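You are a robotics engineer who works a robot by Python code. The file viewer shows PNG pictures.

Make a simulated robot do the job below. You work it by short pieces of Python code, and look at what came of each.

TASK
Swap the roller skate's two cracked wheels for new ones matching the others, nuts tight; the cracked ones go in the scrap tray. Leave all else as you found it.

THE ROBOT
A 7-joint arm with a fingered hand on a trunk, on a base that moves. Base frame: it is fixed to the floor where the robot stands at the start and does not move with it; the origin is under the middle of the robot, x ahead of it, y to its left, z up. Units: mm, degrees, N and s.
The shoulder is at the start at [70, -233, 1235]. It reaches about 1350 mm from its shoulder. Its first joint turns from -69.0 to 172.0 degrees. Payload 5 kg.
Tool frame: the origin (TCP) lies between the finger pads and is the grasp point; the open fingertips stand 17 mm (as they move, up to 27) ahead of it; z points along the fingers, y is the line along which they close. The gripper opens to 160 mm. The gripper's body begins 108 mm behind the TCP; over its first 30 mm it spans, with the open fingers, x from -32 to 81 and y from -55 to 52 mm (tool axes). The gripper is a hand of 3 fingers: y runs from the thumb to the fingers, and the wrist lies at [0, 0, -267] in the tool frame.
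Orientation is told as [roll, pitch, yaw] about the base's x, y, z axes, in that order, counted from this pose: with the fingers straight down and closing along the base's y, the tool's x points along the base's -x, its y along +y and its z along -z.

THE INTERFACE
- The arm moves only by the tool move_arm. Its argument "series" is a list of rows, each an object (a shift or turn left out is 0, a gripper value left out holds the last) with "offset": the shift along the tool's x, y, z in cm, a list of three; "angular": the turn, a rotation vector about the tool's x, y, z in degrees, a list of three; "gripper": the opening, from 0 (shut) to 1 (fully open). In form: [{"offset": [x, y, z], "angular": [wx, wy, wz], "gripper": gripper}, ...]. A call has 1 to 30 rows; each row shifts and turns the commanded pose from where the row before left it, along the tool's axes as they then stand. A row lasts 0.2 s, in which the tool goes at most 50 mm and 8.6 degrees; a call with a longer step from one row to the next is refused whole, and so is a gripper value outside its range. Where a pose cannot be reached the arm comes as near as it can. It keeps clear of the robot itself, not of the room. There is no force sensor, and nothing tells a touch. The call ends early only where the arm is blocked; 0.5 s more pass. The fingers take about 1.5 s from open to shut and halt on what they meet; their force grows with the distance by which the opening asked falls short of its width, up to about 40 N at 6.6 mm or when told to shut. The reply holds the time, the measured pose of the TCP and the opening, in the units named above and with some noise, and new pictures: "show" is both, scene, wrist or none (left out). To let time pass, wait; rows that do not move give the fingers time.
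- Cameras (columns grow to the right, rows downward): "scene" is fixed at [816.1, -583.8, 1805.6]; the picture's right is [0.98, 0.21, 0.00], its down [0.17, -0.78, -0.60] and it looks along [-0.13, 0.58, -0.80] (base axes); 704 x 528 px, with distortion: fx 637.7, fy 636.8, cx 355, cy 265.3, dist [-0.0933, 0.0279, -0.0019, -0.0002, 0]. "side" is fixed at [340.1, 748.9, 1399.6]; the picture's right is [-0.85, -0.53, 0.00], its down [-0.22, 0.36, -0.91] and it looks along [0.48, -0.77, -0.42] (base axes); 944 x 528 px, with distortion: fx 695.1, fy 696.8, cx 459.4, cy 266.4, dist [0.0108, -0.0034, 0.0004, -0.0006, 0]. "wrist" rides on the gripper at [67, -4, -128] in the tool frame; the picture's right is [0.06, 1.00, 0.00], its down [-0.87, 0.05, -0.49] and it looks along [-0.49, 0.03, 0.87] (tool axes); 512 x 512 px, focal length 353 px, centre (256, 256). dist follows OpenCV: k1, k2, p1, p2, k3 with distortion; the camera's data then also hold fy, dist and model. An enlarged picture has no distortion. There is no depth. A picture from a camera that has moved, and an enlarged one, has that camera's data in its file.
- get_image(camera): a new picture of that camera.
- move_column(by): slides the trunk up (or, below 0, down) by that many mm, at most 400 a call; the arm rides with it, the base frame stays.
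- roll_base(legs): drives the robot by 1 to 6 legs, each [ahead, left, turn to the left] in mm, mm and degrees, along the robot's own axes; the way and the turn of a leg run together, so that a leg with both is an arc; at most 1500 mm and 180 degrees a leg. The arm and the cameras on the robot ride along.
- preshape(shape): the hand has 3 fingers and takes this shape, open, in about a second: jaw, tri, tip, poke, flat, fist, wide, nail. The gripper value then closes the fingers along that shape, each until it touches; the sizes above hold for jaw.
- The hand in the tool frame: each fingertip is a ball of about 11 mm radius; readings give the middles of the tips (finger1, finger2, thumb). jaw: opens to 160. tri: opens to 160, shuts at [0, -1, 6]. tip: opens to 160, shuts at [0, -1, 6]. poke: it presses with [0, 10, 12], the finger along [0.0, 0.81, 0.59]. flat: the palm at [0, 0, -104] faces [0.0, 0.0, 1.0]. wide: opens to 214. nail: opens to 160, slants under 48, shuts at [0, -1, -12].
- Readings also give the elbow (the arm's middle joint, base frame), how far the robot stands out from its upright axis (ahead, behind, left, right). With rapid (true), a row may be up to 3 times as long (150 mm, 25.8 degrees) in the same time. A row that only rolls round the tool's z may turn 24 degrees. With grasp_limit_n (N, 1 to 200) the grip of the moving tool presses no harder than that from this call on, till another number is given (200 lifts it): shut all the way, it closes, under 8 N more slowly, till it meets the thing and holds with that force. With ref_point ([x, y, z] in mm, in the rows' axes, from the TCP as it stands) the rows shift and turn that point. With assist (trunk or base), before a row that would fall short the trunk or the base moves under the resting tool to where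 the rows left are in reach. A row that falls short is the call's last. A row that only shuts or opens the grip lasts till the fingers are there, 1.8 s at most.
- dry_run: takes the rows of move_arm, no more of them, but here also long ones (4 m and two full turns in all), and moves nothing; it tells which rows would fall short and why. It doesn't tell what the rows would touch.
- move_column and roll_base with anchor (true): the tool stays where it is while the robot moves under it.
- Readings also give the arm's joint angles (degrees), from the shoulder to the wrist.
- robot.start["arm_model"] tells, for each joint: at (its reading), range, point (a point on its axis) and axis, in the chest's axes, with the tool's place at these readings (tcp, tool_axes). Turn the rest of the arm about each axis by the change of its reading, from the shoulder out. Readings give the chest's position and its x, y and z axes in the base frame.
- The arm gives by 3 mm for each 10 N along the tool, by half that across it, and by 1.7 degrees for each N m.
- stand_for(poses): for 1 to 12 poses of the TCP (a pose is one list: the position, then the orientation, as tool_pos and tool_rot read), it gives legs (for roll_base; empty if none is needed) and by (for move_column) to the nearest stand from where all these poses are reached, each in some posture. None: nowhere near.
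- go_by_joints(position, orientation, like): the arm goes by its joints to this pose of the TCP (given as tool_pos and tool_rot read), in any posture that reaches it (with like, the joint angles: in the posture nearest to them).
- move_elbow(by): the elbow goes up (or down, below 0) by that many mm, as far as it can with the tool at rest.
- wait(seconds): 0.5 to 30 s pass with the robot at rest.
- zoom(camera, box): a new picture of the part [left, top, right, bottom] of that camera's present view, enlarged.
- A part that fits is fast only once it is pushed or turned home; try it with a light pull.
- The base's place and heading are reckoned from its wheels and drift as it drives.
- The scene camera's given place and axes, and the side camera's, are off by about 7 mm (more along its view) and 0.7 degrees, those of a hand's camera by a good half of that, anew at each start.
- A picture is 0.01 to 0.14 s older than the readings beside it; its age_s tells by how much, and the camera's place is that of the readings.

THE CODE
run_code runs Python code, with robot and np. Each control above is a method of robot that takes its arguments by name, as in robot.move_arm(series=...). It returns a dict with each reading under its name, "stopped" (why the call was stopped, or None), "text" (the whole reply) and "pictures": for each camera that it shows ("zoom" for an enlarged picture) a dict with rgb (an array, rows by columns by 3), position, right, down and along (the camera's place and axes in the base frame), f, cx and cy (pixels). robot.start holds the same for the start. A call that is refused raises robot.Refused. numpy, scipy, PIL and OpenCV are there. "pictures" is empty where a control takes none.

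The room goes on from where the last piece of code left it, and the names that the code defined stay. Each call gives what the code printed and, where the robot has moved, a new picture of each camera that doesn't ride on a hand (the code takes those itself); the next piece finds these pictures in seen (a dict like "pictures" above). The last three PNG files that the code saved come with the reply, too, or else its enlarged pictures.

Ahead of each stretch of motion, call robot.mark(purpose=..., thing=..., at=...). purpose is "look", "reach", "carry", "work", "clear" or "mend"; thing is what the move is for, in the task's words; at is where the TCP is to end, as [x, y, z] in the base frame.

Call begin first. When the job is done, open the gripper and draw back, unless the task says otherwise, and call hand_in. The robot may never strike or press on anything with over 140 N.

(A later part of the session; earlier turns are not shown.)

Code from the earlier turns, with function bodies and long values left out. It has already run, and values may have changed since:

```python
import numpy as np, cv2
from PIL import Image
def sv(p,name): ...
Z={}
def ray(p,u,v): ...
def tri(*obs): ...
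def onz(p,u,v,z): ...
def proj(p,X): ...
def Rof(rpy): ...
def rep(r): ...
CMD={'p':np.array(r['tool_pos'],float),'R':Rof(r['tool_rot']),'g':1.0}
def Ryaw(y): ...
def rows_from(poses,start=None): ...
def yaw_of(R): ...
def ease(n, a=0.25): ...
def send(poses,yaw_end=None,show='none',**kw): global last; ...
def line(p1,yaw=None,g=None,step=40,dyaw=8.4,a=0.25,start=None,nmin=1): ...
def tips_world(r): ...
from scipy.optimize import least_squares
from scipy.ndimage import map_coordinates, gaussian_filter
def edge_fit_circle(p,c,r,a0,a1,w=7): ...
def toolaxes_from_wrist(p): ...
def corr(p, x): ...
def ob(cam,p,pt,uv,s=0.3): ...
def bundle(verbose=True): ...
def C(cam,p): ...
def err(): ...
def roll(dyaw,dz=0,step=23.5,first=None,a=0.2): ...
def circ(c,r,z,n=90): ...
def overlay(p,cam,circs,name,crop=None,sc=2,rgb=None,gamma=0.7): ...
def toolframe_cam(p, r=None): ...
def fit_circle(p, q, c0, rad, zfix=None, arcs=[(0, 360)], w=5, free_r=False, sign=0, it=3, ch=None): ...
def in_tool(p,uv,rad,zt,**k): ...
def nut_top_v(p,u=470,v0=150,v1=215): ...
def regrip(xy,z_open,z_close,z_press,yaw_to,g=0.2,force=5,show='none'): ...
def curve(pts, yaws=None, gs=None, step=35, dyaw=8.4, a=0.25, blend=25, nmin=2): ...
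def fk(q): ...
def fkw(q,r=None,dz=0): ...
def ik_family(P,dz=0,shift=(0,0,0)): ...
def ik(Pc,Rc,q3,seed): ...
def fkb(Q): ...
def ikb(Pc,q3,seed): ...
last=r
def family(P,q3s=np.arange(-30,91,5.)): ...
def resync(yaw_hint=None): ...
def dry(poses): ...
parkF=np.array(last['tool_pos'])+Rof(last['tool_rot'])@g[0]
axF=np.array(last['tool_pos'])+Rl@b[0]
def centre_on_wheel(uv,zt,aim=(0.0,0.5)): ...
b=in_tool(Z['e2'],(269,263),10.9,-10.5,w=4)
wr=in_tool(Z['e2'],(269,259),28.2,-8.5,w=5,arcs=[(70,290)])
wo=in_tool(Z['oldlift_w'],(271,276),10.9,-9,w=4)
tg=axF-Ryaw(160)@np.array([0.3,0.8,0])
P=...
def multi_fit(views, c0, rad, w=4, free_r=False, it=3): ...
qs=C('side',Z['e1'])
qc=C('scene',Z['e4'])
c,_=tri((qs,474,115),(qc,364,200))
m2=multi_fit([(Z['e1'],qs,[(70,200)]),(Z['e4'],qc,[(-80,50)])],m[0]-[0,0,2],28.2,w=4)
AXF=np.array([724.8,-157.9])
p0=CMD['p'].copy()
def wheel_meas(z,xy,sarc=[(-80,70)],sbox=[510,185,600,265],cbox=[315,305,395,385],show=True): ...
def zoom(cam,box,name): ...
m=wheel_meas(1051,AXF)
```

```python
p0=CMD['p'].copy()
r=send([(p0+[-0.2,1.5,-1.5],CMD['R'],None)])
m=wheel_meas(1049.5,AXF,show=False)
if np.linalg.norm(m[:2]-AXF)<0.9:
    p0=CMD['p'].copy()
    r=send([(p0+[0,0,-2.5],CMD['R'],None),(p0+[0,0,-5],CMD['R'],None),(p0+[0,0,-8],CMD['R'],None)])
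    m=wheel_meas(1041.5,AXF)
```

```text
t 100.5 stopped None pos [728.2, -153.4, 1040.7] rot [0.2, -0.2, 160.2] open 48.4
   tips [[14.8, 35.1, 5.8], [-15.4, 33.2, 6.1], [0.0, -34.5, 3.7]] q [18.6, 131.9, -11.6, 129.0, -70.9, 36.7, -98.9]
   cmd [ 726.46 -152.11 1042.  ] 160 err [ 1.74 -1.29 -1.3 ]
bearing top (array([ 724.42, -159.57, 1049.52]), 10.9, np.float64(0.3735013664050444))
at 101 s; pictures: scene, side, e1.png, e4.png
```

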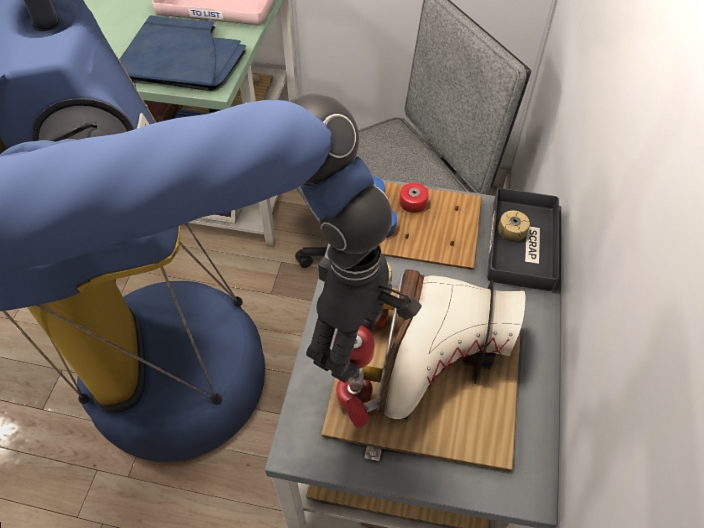

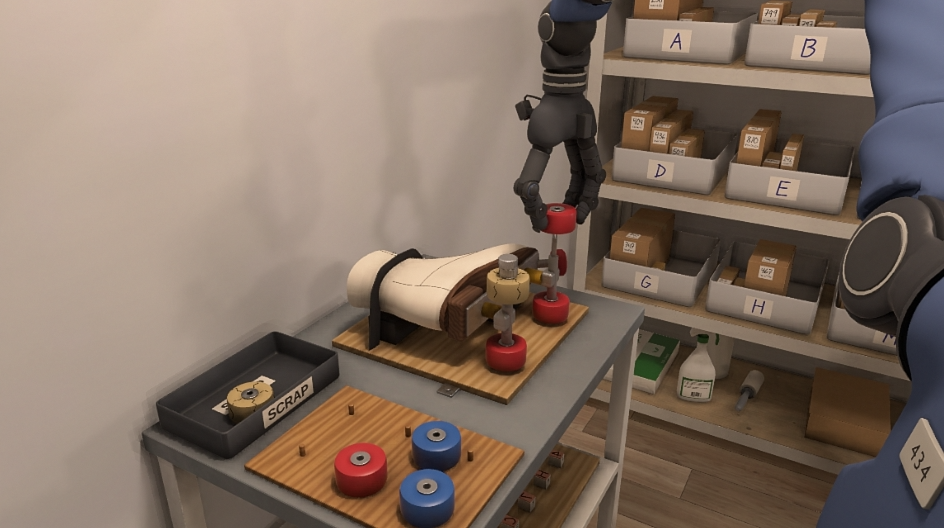

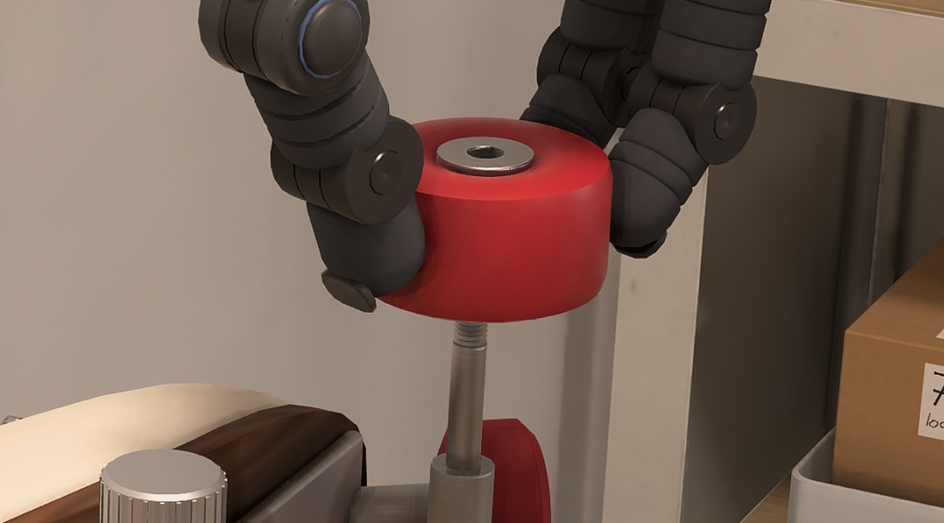

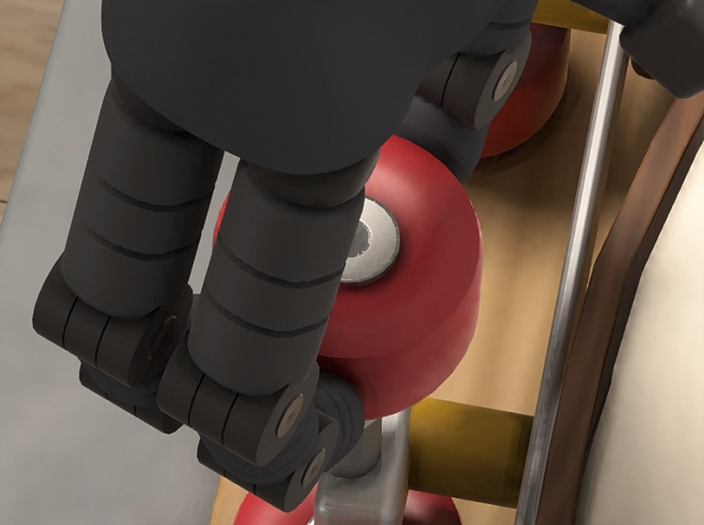

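```python
p0=CMD['p'].copy()
r=send([(p0+[0.6,1.5,0],CMD['R'],None)])
m=wheel_meas(1049.5,AXF,show=False)
if np.linalg.norm(m[:2]-AXF)<1.0:
    p0=CMD['p'].copy()
    r=send([(p0+[0,0,-2.5],CMD['R'],None),(p0+[0,0,-5],CMD['R'],None),(p0+[0,0,-8],CMD['R'],None)])
    m=wheel_meas(1041.5,AXF)
```

```text
t 101.1 stopped None pos [729.9, -152.0, 1040.2] rot [0.2, -0.2, 160.2] open 48.4
   tips [[14.8, 35.1, 5.8], [-15.4, 33.2, 6.1], [0.0, -34.5, 3.7]] q [18.3, 131.9, -11.3, 128.9, -70.9, 36.7, -98.8]
   cmd [ 727.06 -150.61 1042.  ] 160 err [ 2.84 -1.39 -1.8 ]
bearing top (array([ 725.65, -158.02, 1049.7 ]), 10.9, np.float64(0.49200934114951367))
t 102.0 stopped None pos [729.0, -150.4, 1033.5] rot [0.2, -0.1, 160.2] open 48.4
   tips [[14.8, 35.1, 5.8], [-15.4, 33.2, 6.1], [0.0, -34.5, 3.7]] q [18.1, 131.5, -11.5, 129.3, -70.6, 35.9, -98.3]
   cmd [ 727.06 -150.61 1034.  ] 160 err [ 1.94  0.21 -0.5 ]
bearing top (array([ 725.45, -157.37, 1042.78]), 10.9, np.float64(0.446906833514506))
at 102 s; pictures: scene, side, e1.png, e4.png, o1.png
```

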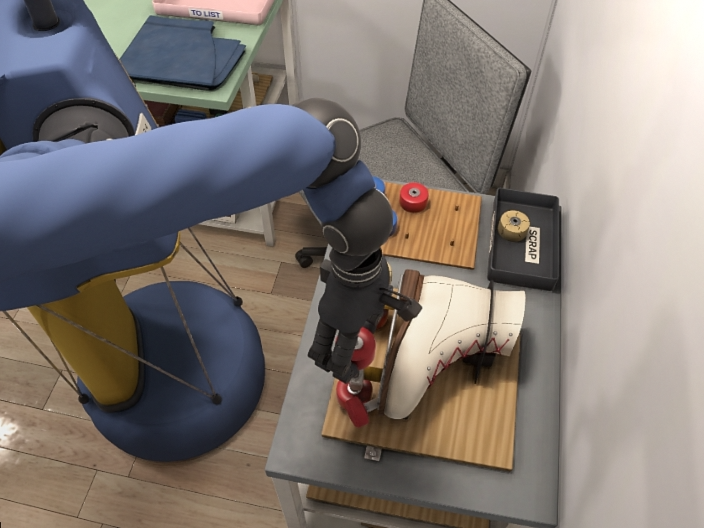

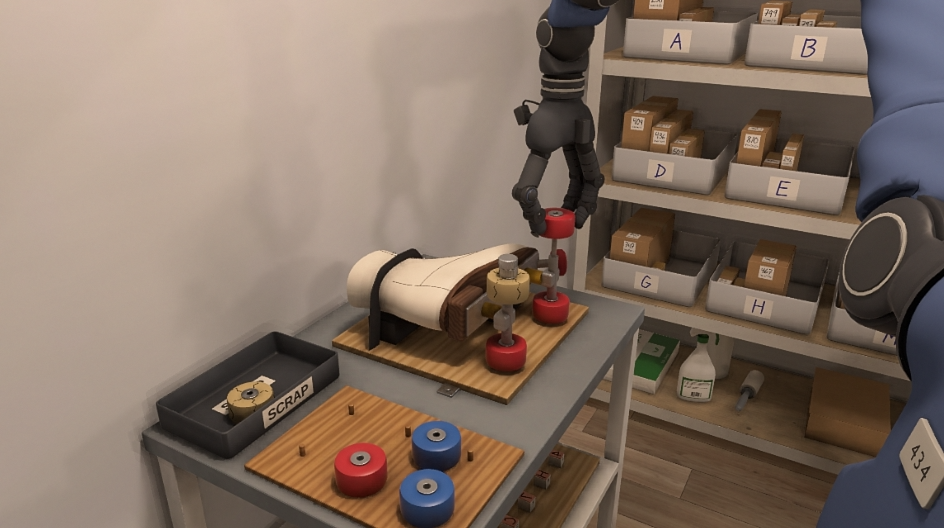

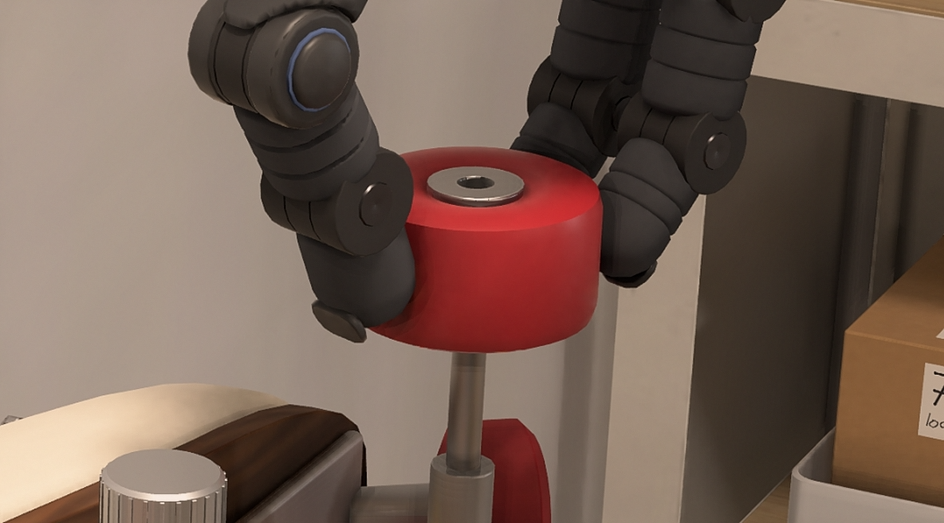

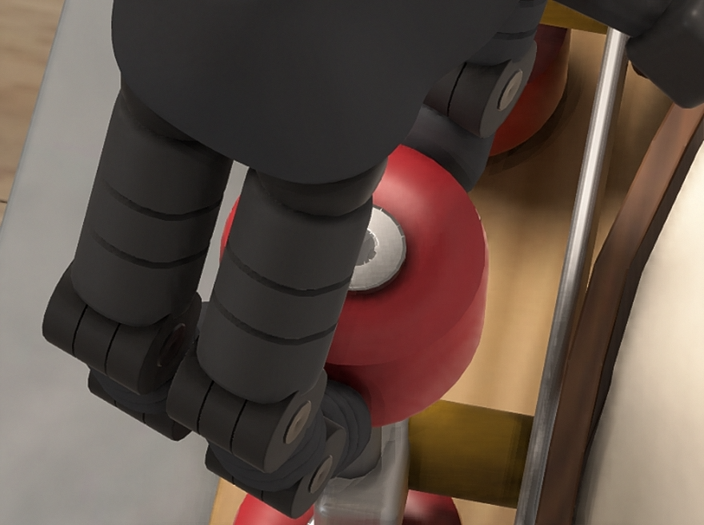

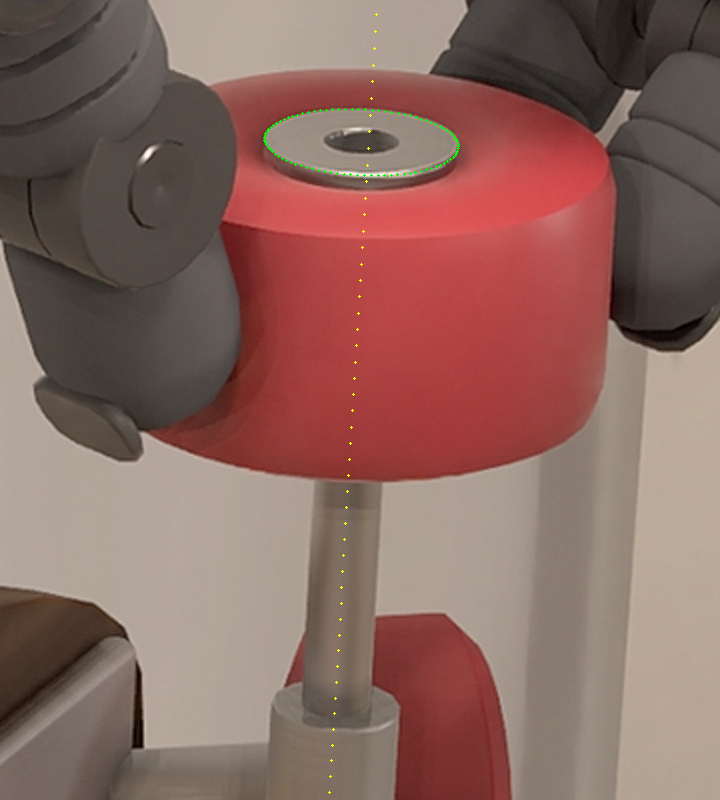

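```python
robot.mark(purpose='work',thing='new red wheel',at=[728.5,-151.5,996])
p0=CMD['p'].copy()
r=send(line(p0+[-0.5,-0.7,-39.0],step=8,a=0.25))
m=wheel_meas(1005.6,AXF,cbox=[315,320,395,400],sbox=[510,205,600,285],show=False)
zoom('wrist',[126,120,386,380],'e2');
```

```text
t 103.6 stopped None pos [728.9, -151.2, 994.4] rot [0.2, -0.2, 160.2] open 48.5
   tips [[14.8, 35.1, 5.8], [-15.4, 33.2, 6.1], [0.0, -34.5, 3.7]] q [17.6, 128.8, -13.6, 131.1, -69.5, 31.7, -96.7]
   cmd [ 726.56 -151.31  995.  ] 160 err [ 2.34  0.11 -0.6 ]
bearing top (array([ 724.93, -157.58, 1004.87]), 10.9, np.float64(0.4507335589098433))
at 104 s; pictures: scene, side, e1.png, e4.png, e2.png
```

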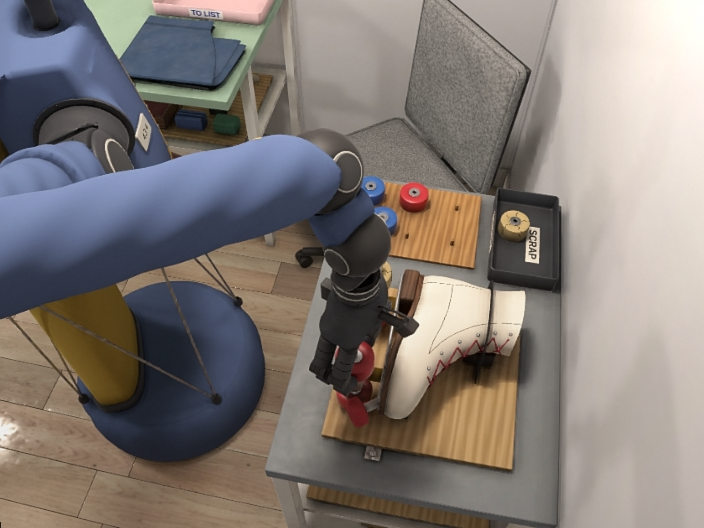

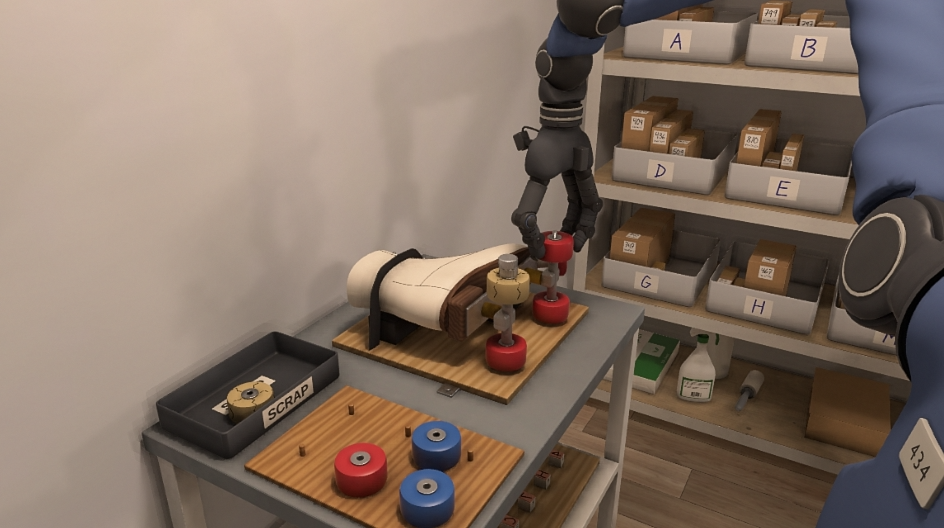

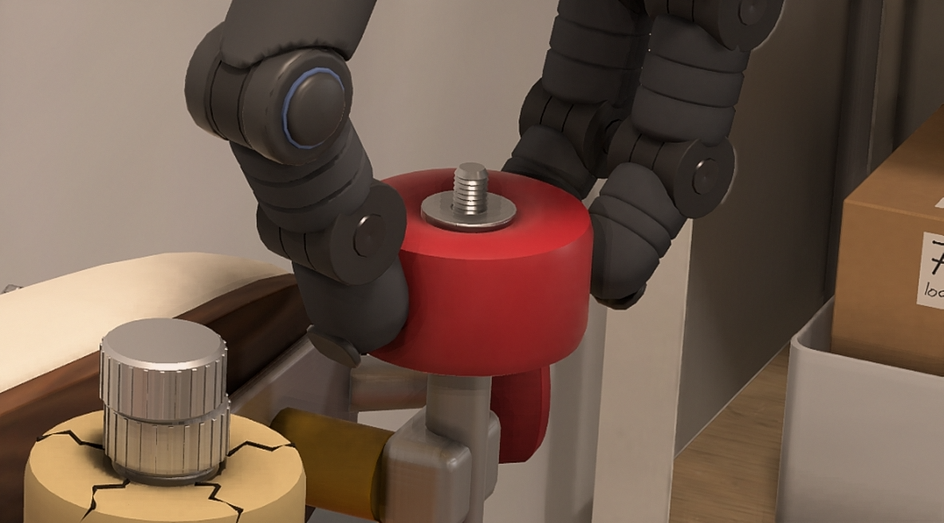

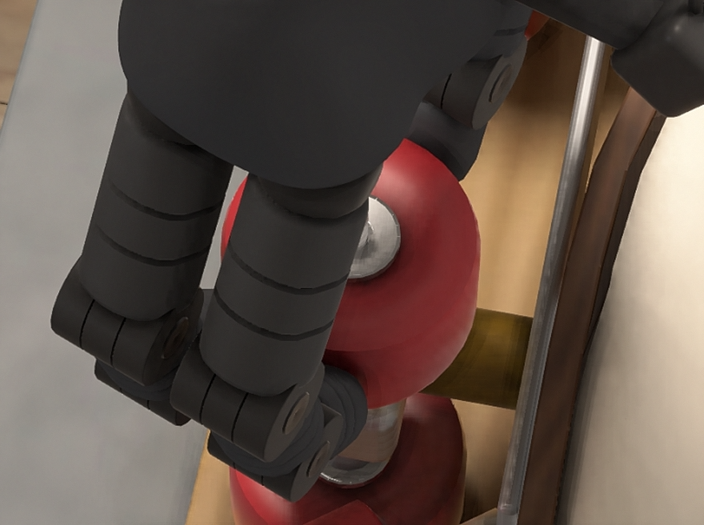

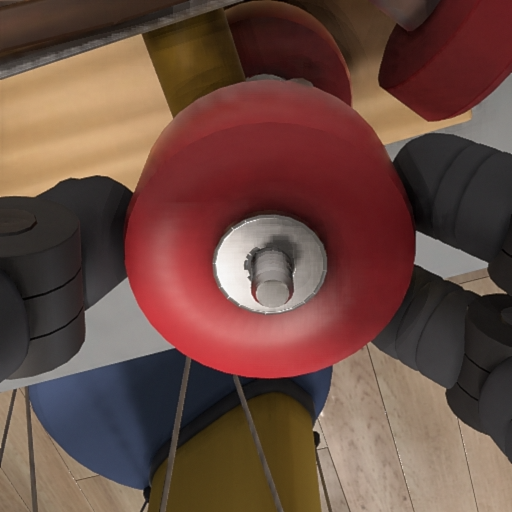

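```python
b=in_tool(Z['e2'],(270,263),10.9,-10.3,w=4,free_r=True);Rl=Rof(last['tool_rot']);print(b,np.array(last['tool_pos'])+Rl@b[0])
robot.mark(purpose='clear',thing='new red wheel',at=[728,-151,1050])
p0=CMD['p'].copy()
r=send([(p0+[0,0,1],CMD['R'],0.43),(p0+[0,0,1.5],CMD['R'],0.43)])
robot.mark(purpose='reach',thing='front nut',at=[721,5,1032.6])
tg=parkF-Ryaw(228)@np.array([0,2.5,0]);print(tg)
P=curve([p0+[0,0,68],[tg[0],tg[1],1065],[tg[0],tg[1],1052]],yaws=[168,226,228],gs=[0.43,0.26,0.25],step=32,blend=[25,12],a=0.2)
print([np.round(p[0]).tolist() for p in P])
if dry(P).startswith('every'):
    r=send(P,yaw_end=228,show='wrist')
    zoom('wrist',[156,120,356,320],'e2');zoom('side',[470,225,550,290],'e3')
```

```text
(array([  1.8 ,   1.08, -10.3 ]), np.float64(10.638403273666158), np.float64(0.05164799544010723)) [ 730.28 -152.8  1004.7 ]
t 105.3 stopped None pos [726.1, -151.5, 996.1] rot [0.1, -0.1, 160.2] open 68.6
   tips [[15.2, 45.3, 5.7], [-15.4, 45.4, 6.7], [0.9, -45.7, 4.8]] q [17.8, 128.8, -13.7, 131.2, -69.5, 31.8, -96.8]
   cmd [ 726.56 -151.31  996.5 ] 160 err [-0.46 -0.19 -0.4 ]
[ 721.43    5.1  1029.1 ]
[[727.0, -151.0, 1004.0], [727.0, -151.0, 1022.0], [726.0, -149.0, 1052.0], [726.0, -131.0, 1063.0], [725.0, -110.0, 1064.0], [725.0, -89.0, 1064.0], [724.0, -69.0, 1064.0], [723.0, -48.0, 1064.0], [722.0, -27.0, 1065.0], [722.0, -6.0, 1065.0], [721.0, 5.0, 1059.0], [721.0, 5.0, 1052.0]]
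every row is in reach
fingertips at the last pose, as now bent (base frame): [[765.0, -14.0, 1046.0], [745.0, -36.0, 1046.0], [687.0, 36.0, 1047.0]]
t 108.2 stopped None pos [721.4, 5.1, 1050.9] rot [0.0, 0.1, -132.1] open 40.6
   tips [[14.6, 30.6, 5.7], [-14.6, 30.6, 6.4], [1.0, -32.2, 4.5]] q [1.2, 133.0, 13.4, 132.2, -66.0, 39.0, -145.0]
   cmd [ 721.43    5.1  1052.  ] 228 err [-0.03  0.   -1.1 ]
at 108 s; pictures: scene, side, e2.png, e3.png
```

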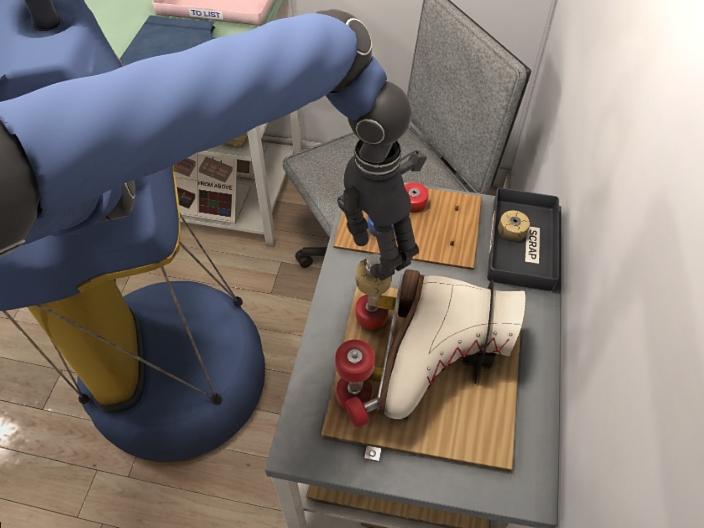

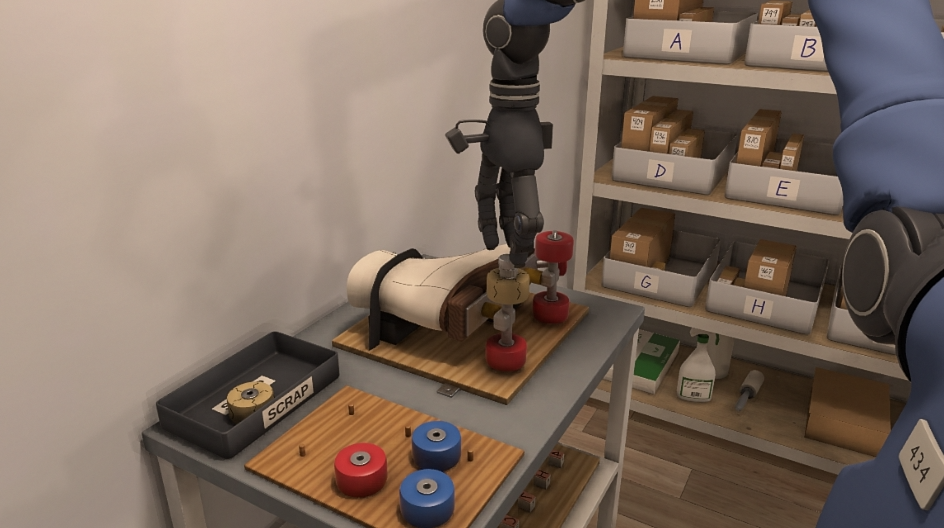

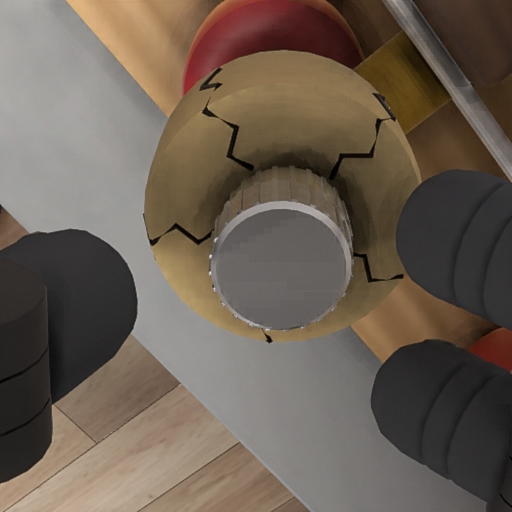

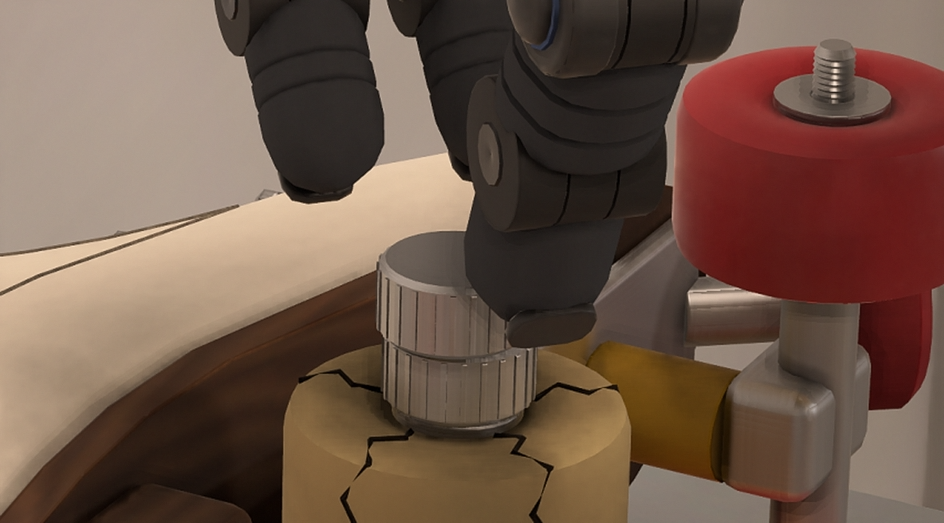

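```python
g=in_tool(Z['e2'],(281,269),11.6,21.0,w=3,free_r=True);print(g)
Rl=Rof(last['tool_rot']);d=Rl@np.array([g[0][0]-0.3,g[0][1]-2.2,0]);d[2]=0;print(d)
p1=CMD['p']+d;p1[2]=1033.4
P=line(p1,g=0.2,step=8,a=0.3)
P+=[(P[-1][0],P[-1][1],0.0)]
r=send(P,grasp_limit_n=5,show='wrist')
zoom('wrist',[156,120,356,320],'e2');zoom('side',[470,225,550,290],'e3')
```

```text
(array([-0.22,  2.72, 21.  ]), np.float64(11.633574617015165), np.float64(0.048377611452538716))
[ 0.03 -0.74  0.  ]
t 110.5 stopped None pos [722.3, 6.1, 1034.2] rot [0.0, 0.2, -132.2] open 15.4
   tips [[15.5, 19.3, 5.5], [-15.2, 18.5, 6.2], [-0.3, -18.8, 4.8]] q [0.4, 132.1, 12.9, 133.2, -65.3, 37.1, -144.0]
   cmd [ 721.47    4.36 1033.4 ] 228 err [0.83 1.74 0.8 ]
at 110 s; pictures: scene, side, e2.png, e3.png
```

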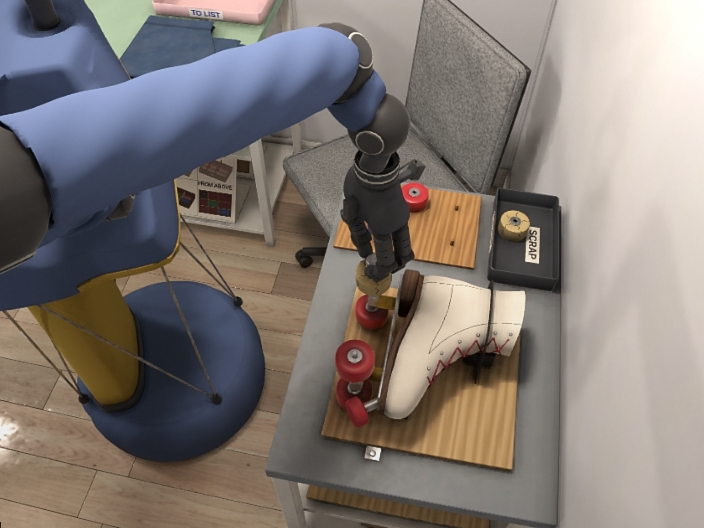

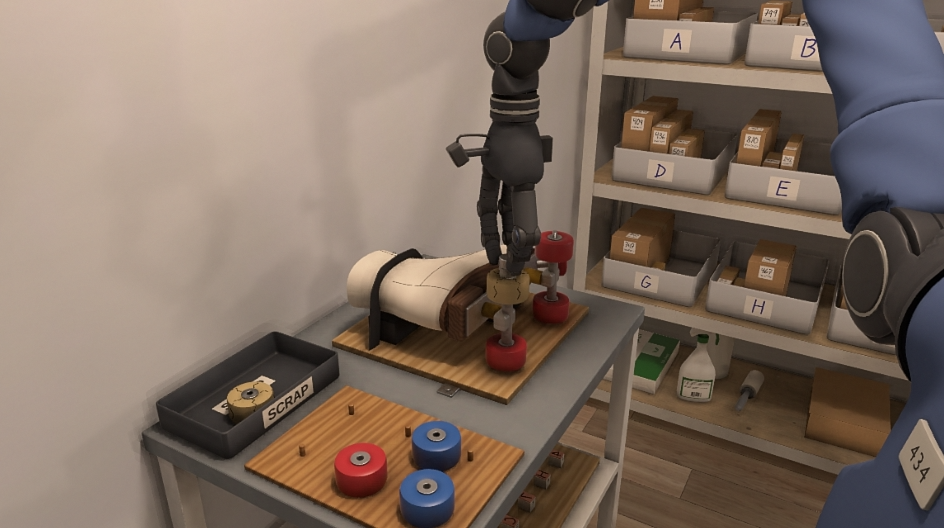

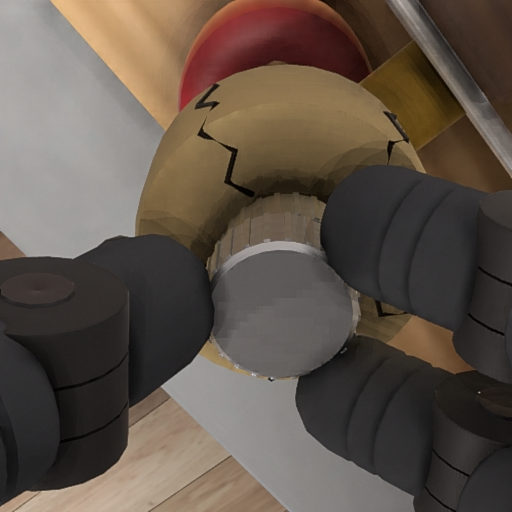

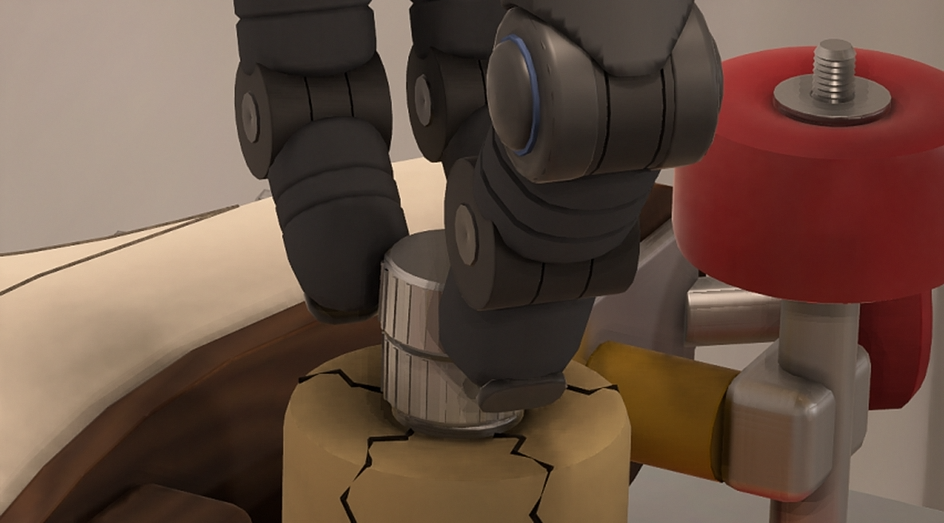

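```python
robot.mark(purpose='carry',thing='front nut',at=[726,-150,1027])
Z['ng']=Z['e2']
p0=CMD['p'].copy()
r=send([(p0+[0,0,4],CMD['R'],None),(p0+[0,0,10],CMD['R'],None),(p0+[0,0,14],CMD['R'],None)],grasp_limit_n=7,show='wrist')
zoom('wrist',[156,120,356,320],'e2');zoom('side',[470,215,550,280],'e3')
for n in ['ng','e2']: print(in_tool(Z[n],(285,313),11.6,3.3,w=3,free_r=True,arcs=[(-40,20),(130,230)]))
```

```text
t 111.6 stopped None pos [721.0, 4.2, 1045.6] rot [0.0, 0.1, -132.2] open 13.0
   tips [[15.6, 19.2, 7.2], [-14.6, 17.4, 6.5], [-0.3, -18.8, 4.8]] q [1.2, 132.7, 12.9, 132.5, -65.8, 38.4, -144.8]
   cmd [ 721.47    4.36 1047.4 ] 228 err [-0.47 -0.16 -1.8 ]
(array([-0.3 ,  2.14,  3.3 ]), np.float64(11.595504461248668), np.float64(0.06594108231379003))
(array([-0.  ,  2.84,  3.3 ]), np.float64(11.643921111797184), np.float64(0.04492579834796473))
at 112 s; pictures: scene, side, e2.png, e3.png
```

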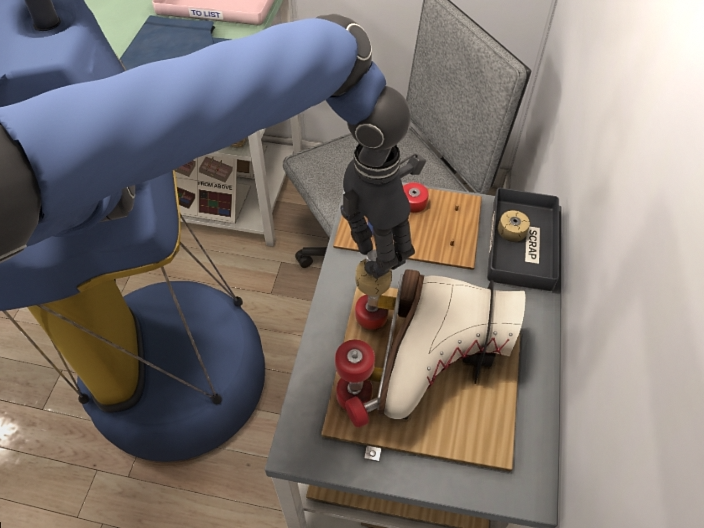

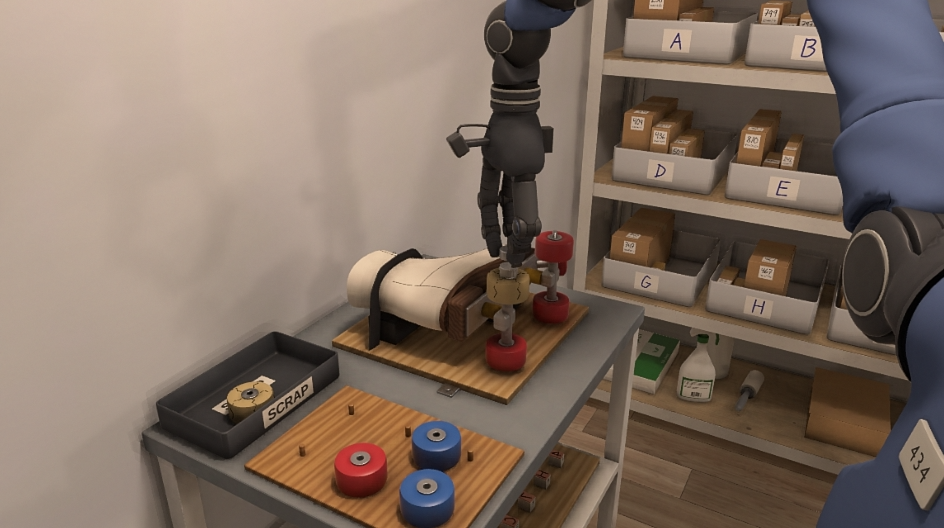

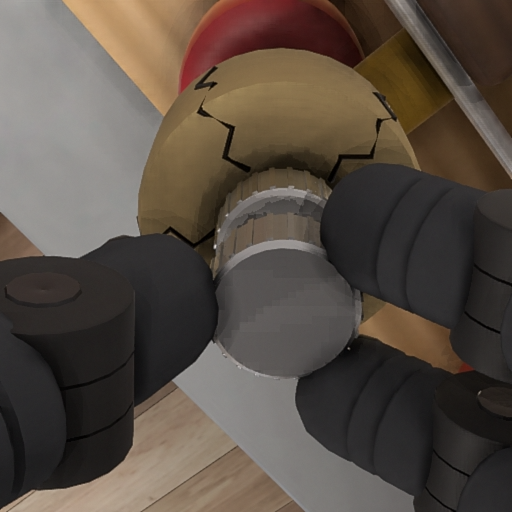

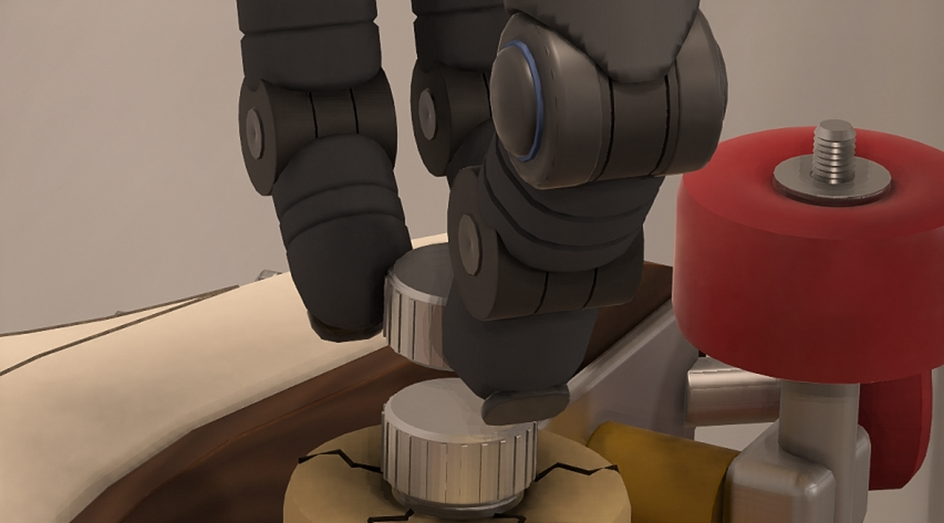

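```python
P=curve([[722,-10,1052],[726.1,-150.5,1052],[726.1,-150.5,1036]],step=26,blend=[8,14],a=0.35)
if dry(P).startswith('every'):
    r=send(P,show='wrist')
    zoom('wrist',[156,120,356,320],'e2');zoom('side',[520,200,590,260],'e3');zoom('scene',[320,320,400,380],'e4')
```

```text
every row is in reach
fingertips at the last pose, as now bent (base frame): [[751.0, -153.0, 1029.0], [729.0, -174.0, 1030.0], [713.0, -138.0, 1031.0]]
t 114.0 stopped None pos [725.1, -149.5, 1034.9] rot [0.1, -0.1, -131.9] open 13.7
   tips [[15.7, 18.0, 6.7], [-14.6, 17.4, 6.5], [-0.7, -18.5, 4.5]] q [18.7, 130.9, -11.0, 129.7, -71.5, 35.9, -166.1]
   cmd [ 726.1 -150.5 1036. ] 228 err [-1.   1.  -1.1]
at 114 s; pictures: scene, side, e2.png, e3.png, e4.png
```

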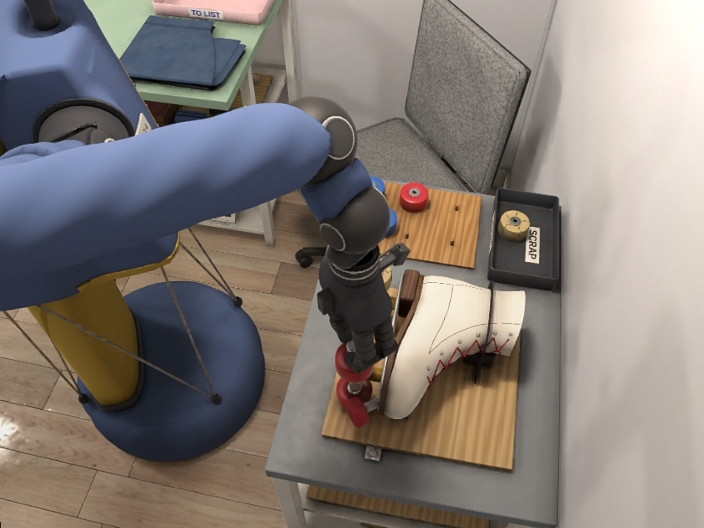

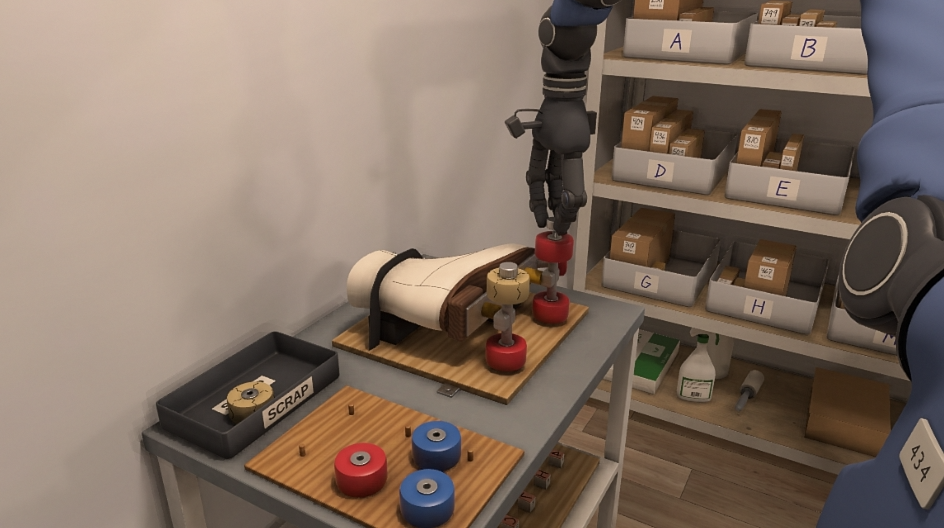

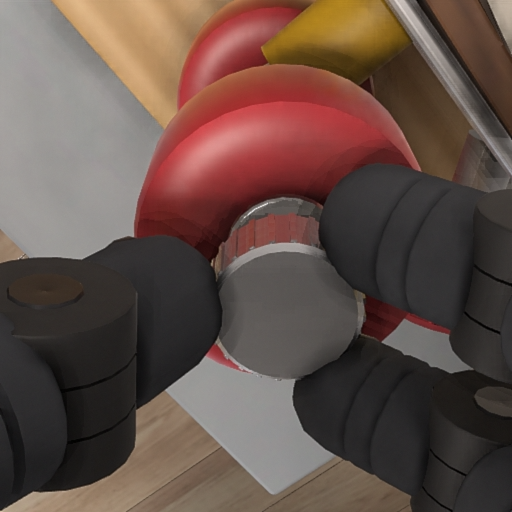

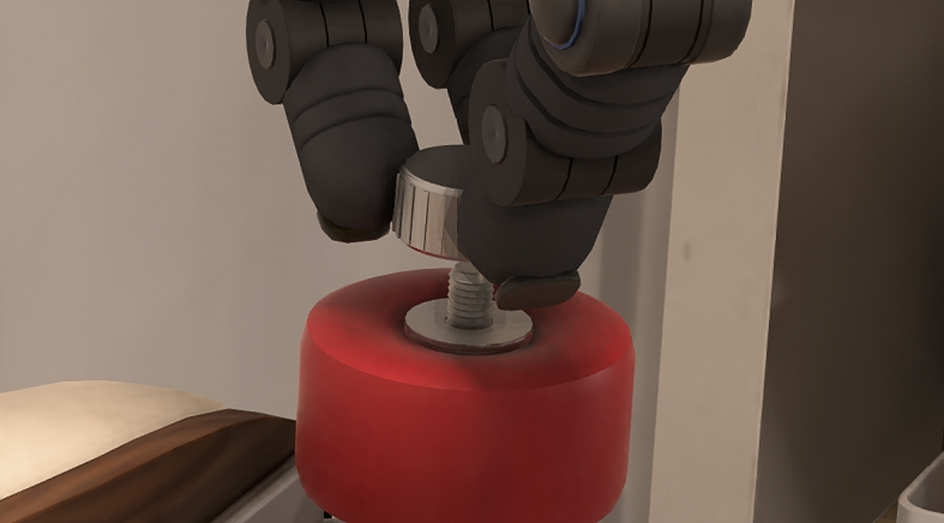

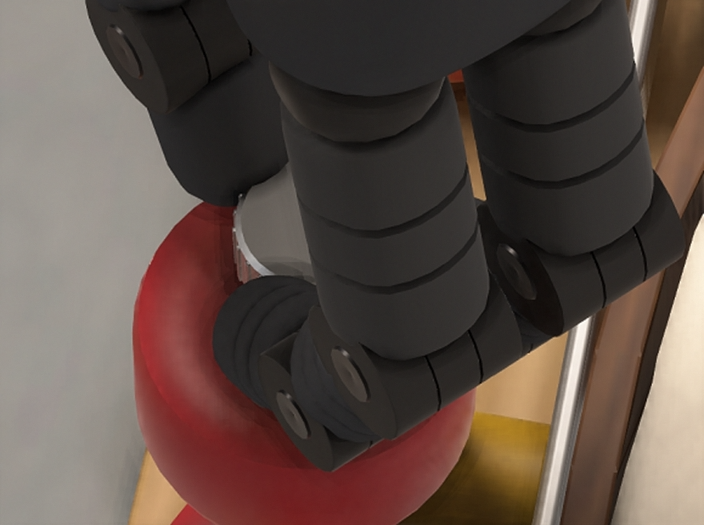

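```python
g=in_tool(Z['e2'],(289,315),11.6,3.3,w=3,free_r=True,arcs=[(-40,20),(130,230)]);print('nut',g)
zt=1034.9-1003.4
wr=in_tool(Z['e2'],(278,236),28.1,zt,w=5,free_r=True,arcs=[(-85,50)]);print('rim',wr)
q=toolframe_cam(Z['e2'])
wr2=fit_circle(Z['e2'],q,wr[0],28.1,w=4,free_r=False,arcs=[(-85,50)]);print('rim',wr2)
b=fit_circle(Z['e2'],q,wr[0]-[0,0,1.8],10.8,w=3,free_r=True,arcs=[(-50,30)]);print('bearing',b)
Rl=Rof(last['tool_rot']);print('shift',Rl@(wr[0]-g[0]))
qs=C('side',Z['e3']);qc=C('scene',Z['e4'])
m=multi_fit([(Z['e3'],qs,[(-50,100)]),(Z['e4'],qc,[(150,260)])],[725,-157,1031],11.6,w=5);print(m)
overlay(Z['e3'],'side',[(circ(m[0],11.6,m[0][2]),(0,255,0)),(circ(m[0],12.5,m[0][2]-11),(0,255,255)),(np.array([[AXF[0],AXF[1],z] for z in np.arange(990,1045,1.)]),(255,255,0))],'o1.png',crop=(350,110,590,370),sc=3);
overlay(Z['e4'],'scene',[(circ(m[0],11.6,m[0][2]),(0,255,0)),(circ(m[0],12.5,m[0][2]-11),(0,255,255)),(np.array([[AXF[0],AXF[1],z] for z in np.arange(990,1045,1.)]),(255,255,0))],'o2.png',crop=(190,130,430,370),sc=3);
```

```text
nut (array([-0.35,  3.02,  3.3 ]), np.float64(11.472096222243064), np.float64(0.05146995342358007))
rim (array([ 5.34,  2.98, 31.5 ]), np.float64(26.699368142741395), np.float64(0.2408176165010083))
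rim (array([ 1.18,  3.41, 51.99]), 28.1, np.float64(0.033774753972082294))
bearing (array([ 0.67,  5.82, 29.7 ]), np.float64(15.162681083039207), np.float64(0.15417140429938225))
shift [  3.78   4.19 -28.21]
(array([ 724.84, -156.75, 1032.06]), 11.6, np.float64(1.5920670313761605))
at 114 s; pictures: o1.png, o2.png
```

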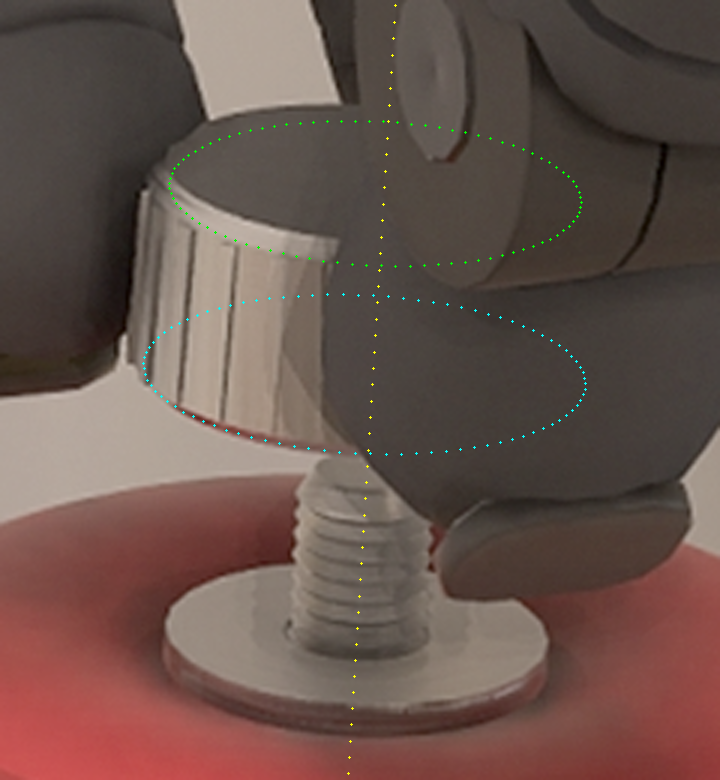

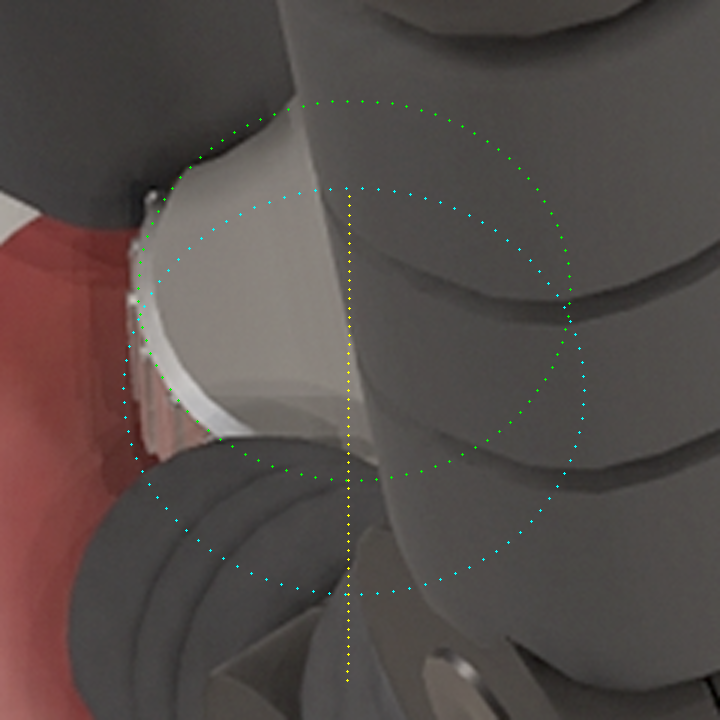

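```python
def tool_overlay(p,circs,name,sc=2):
    q=toolframe_cam(p);im=cv2.resize((255*(p['rgb']/255.)**0.7).astype(np.uint8),None,fx=sc,fy=sc,interpolation=cv2.INTER_CUBIC)
    for pts,col in circs:
        for X in pts:
            u=(proj(q,X)+0.5)*sc-0.5;cv2.circle(im,(int(round(u[0])),int(round(u[1]))),1,col,-1)
    Image.fromarray(im).save(name)
q=toolframe_cam(Z['e2'])
wr=fit_circle(Z['e2'],q,[-1,2.8,31.5],28.1,w=5,arcs=[(-75,45)],free_r=True,sign=-1);print('rim',wr)
print(onz(q,279,101,31.5),onz(q,281,198,29.7),onz(q,277,65,60.0))
# the same on the picture in which the red wheel's place was known
c0=wr[0]
tool_overlay(Z['e2'],[(circ(c0,28.1,31.5),(0,255,0)),(circ(c0,10.8,29.7),(0,255,255)),(circ(g[0],11.6,3.3),(255,255,0))],'o1.png')
```

```text
rim (array([ 0.33,  3.41, 31.5 ]), np.float64(26.955297972503594), np.float64(0.07023413147140722))
[27.12  0.37 31.5 ] [10.15  2.09 29.7 ] [27.2   0.57 60.  ]
at 114 s; pictures: o1.png
```

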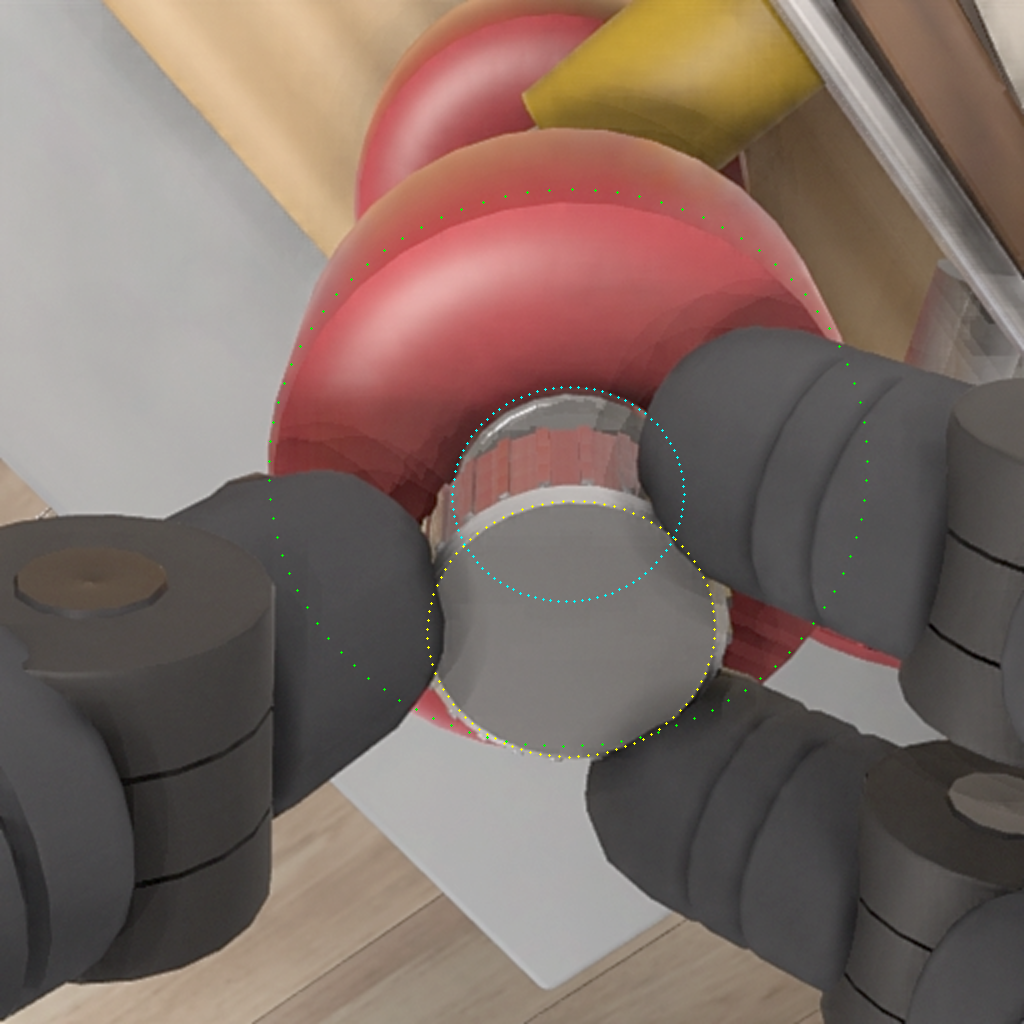

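```python
p0=CMD['p'].copy()
r=send([(p0+[-0.3,-1.0,-2.5],CMD['R'],None),(p0+[-0.4,-1.3,-5.2],CMD['R'],None)],show='wrist')
def nut_check(c_guess,ctool,zt_nut,zt_rim,sbox=[520,200,590,260],cbox=[320,320,400,380],ax=None):
    ax=AXF if ax is None else ax
    zoom('wrist',[156,120,356,320],'e2');zoom('side',sbox,'e3');zoom('scene',cbox,'e4')
    ims=[]
    for n,cam in (('e3','side'),('e4','scene')):
        u=proj(C(cam,Z[n]),[ax[0],ax[1],c_guess[2]-8]).astype(int)
        ims.append(overlay(Z[n],cam,[(circ(c_guess,11.6,c_guess[2],60),(0,255,0)),(circ(c_guess,12.7,c_guess[2]-11.5,60),(0,255,255))],'tmp.png',crop=(u[0]-110,u[1]-110,u[0]+110,u[1]+110),sc=3))
    Image.fromarray(np.hstack(ims)).save('o2.png')
    tool_overlay(Z['e2'],[(circ(ctool,28.1,zt_rim),(0,255,0)),(circ(ctool,10.8,zt_rim-1.8),(0,255,255)),(circ(ctool,11.6,zt_nut),(255,255,0))],'o1.png')
nut_check([AXF[0],AXF[1],1028.0],[0.3,2.95],2.0,26.5)
```

```text
t 114.7 stopped None pos [725.7, -151.0, 1031.2] rot [0.1, -0.1, -131.9] open 13.7
   tips [[15.7, 18.0, 6.7], [-14.6, 17.4, 6.5], [-0.7, -18.5, 4.5]] q [18.8, 130.6, -11.5, 129.9, -71.4, 35.3, -166.0]
   cmd [ 725.7 -151.8 1030.8] 228 err [0.  0.8 0.4]
at 115 s; pictures: scene, side, tmp.png, o2.png, o1.png
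```

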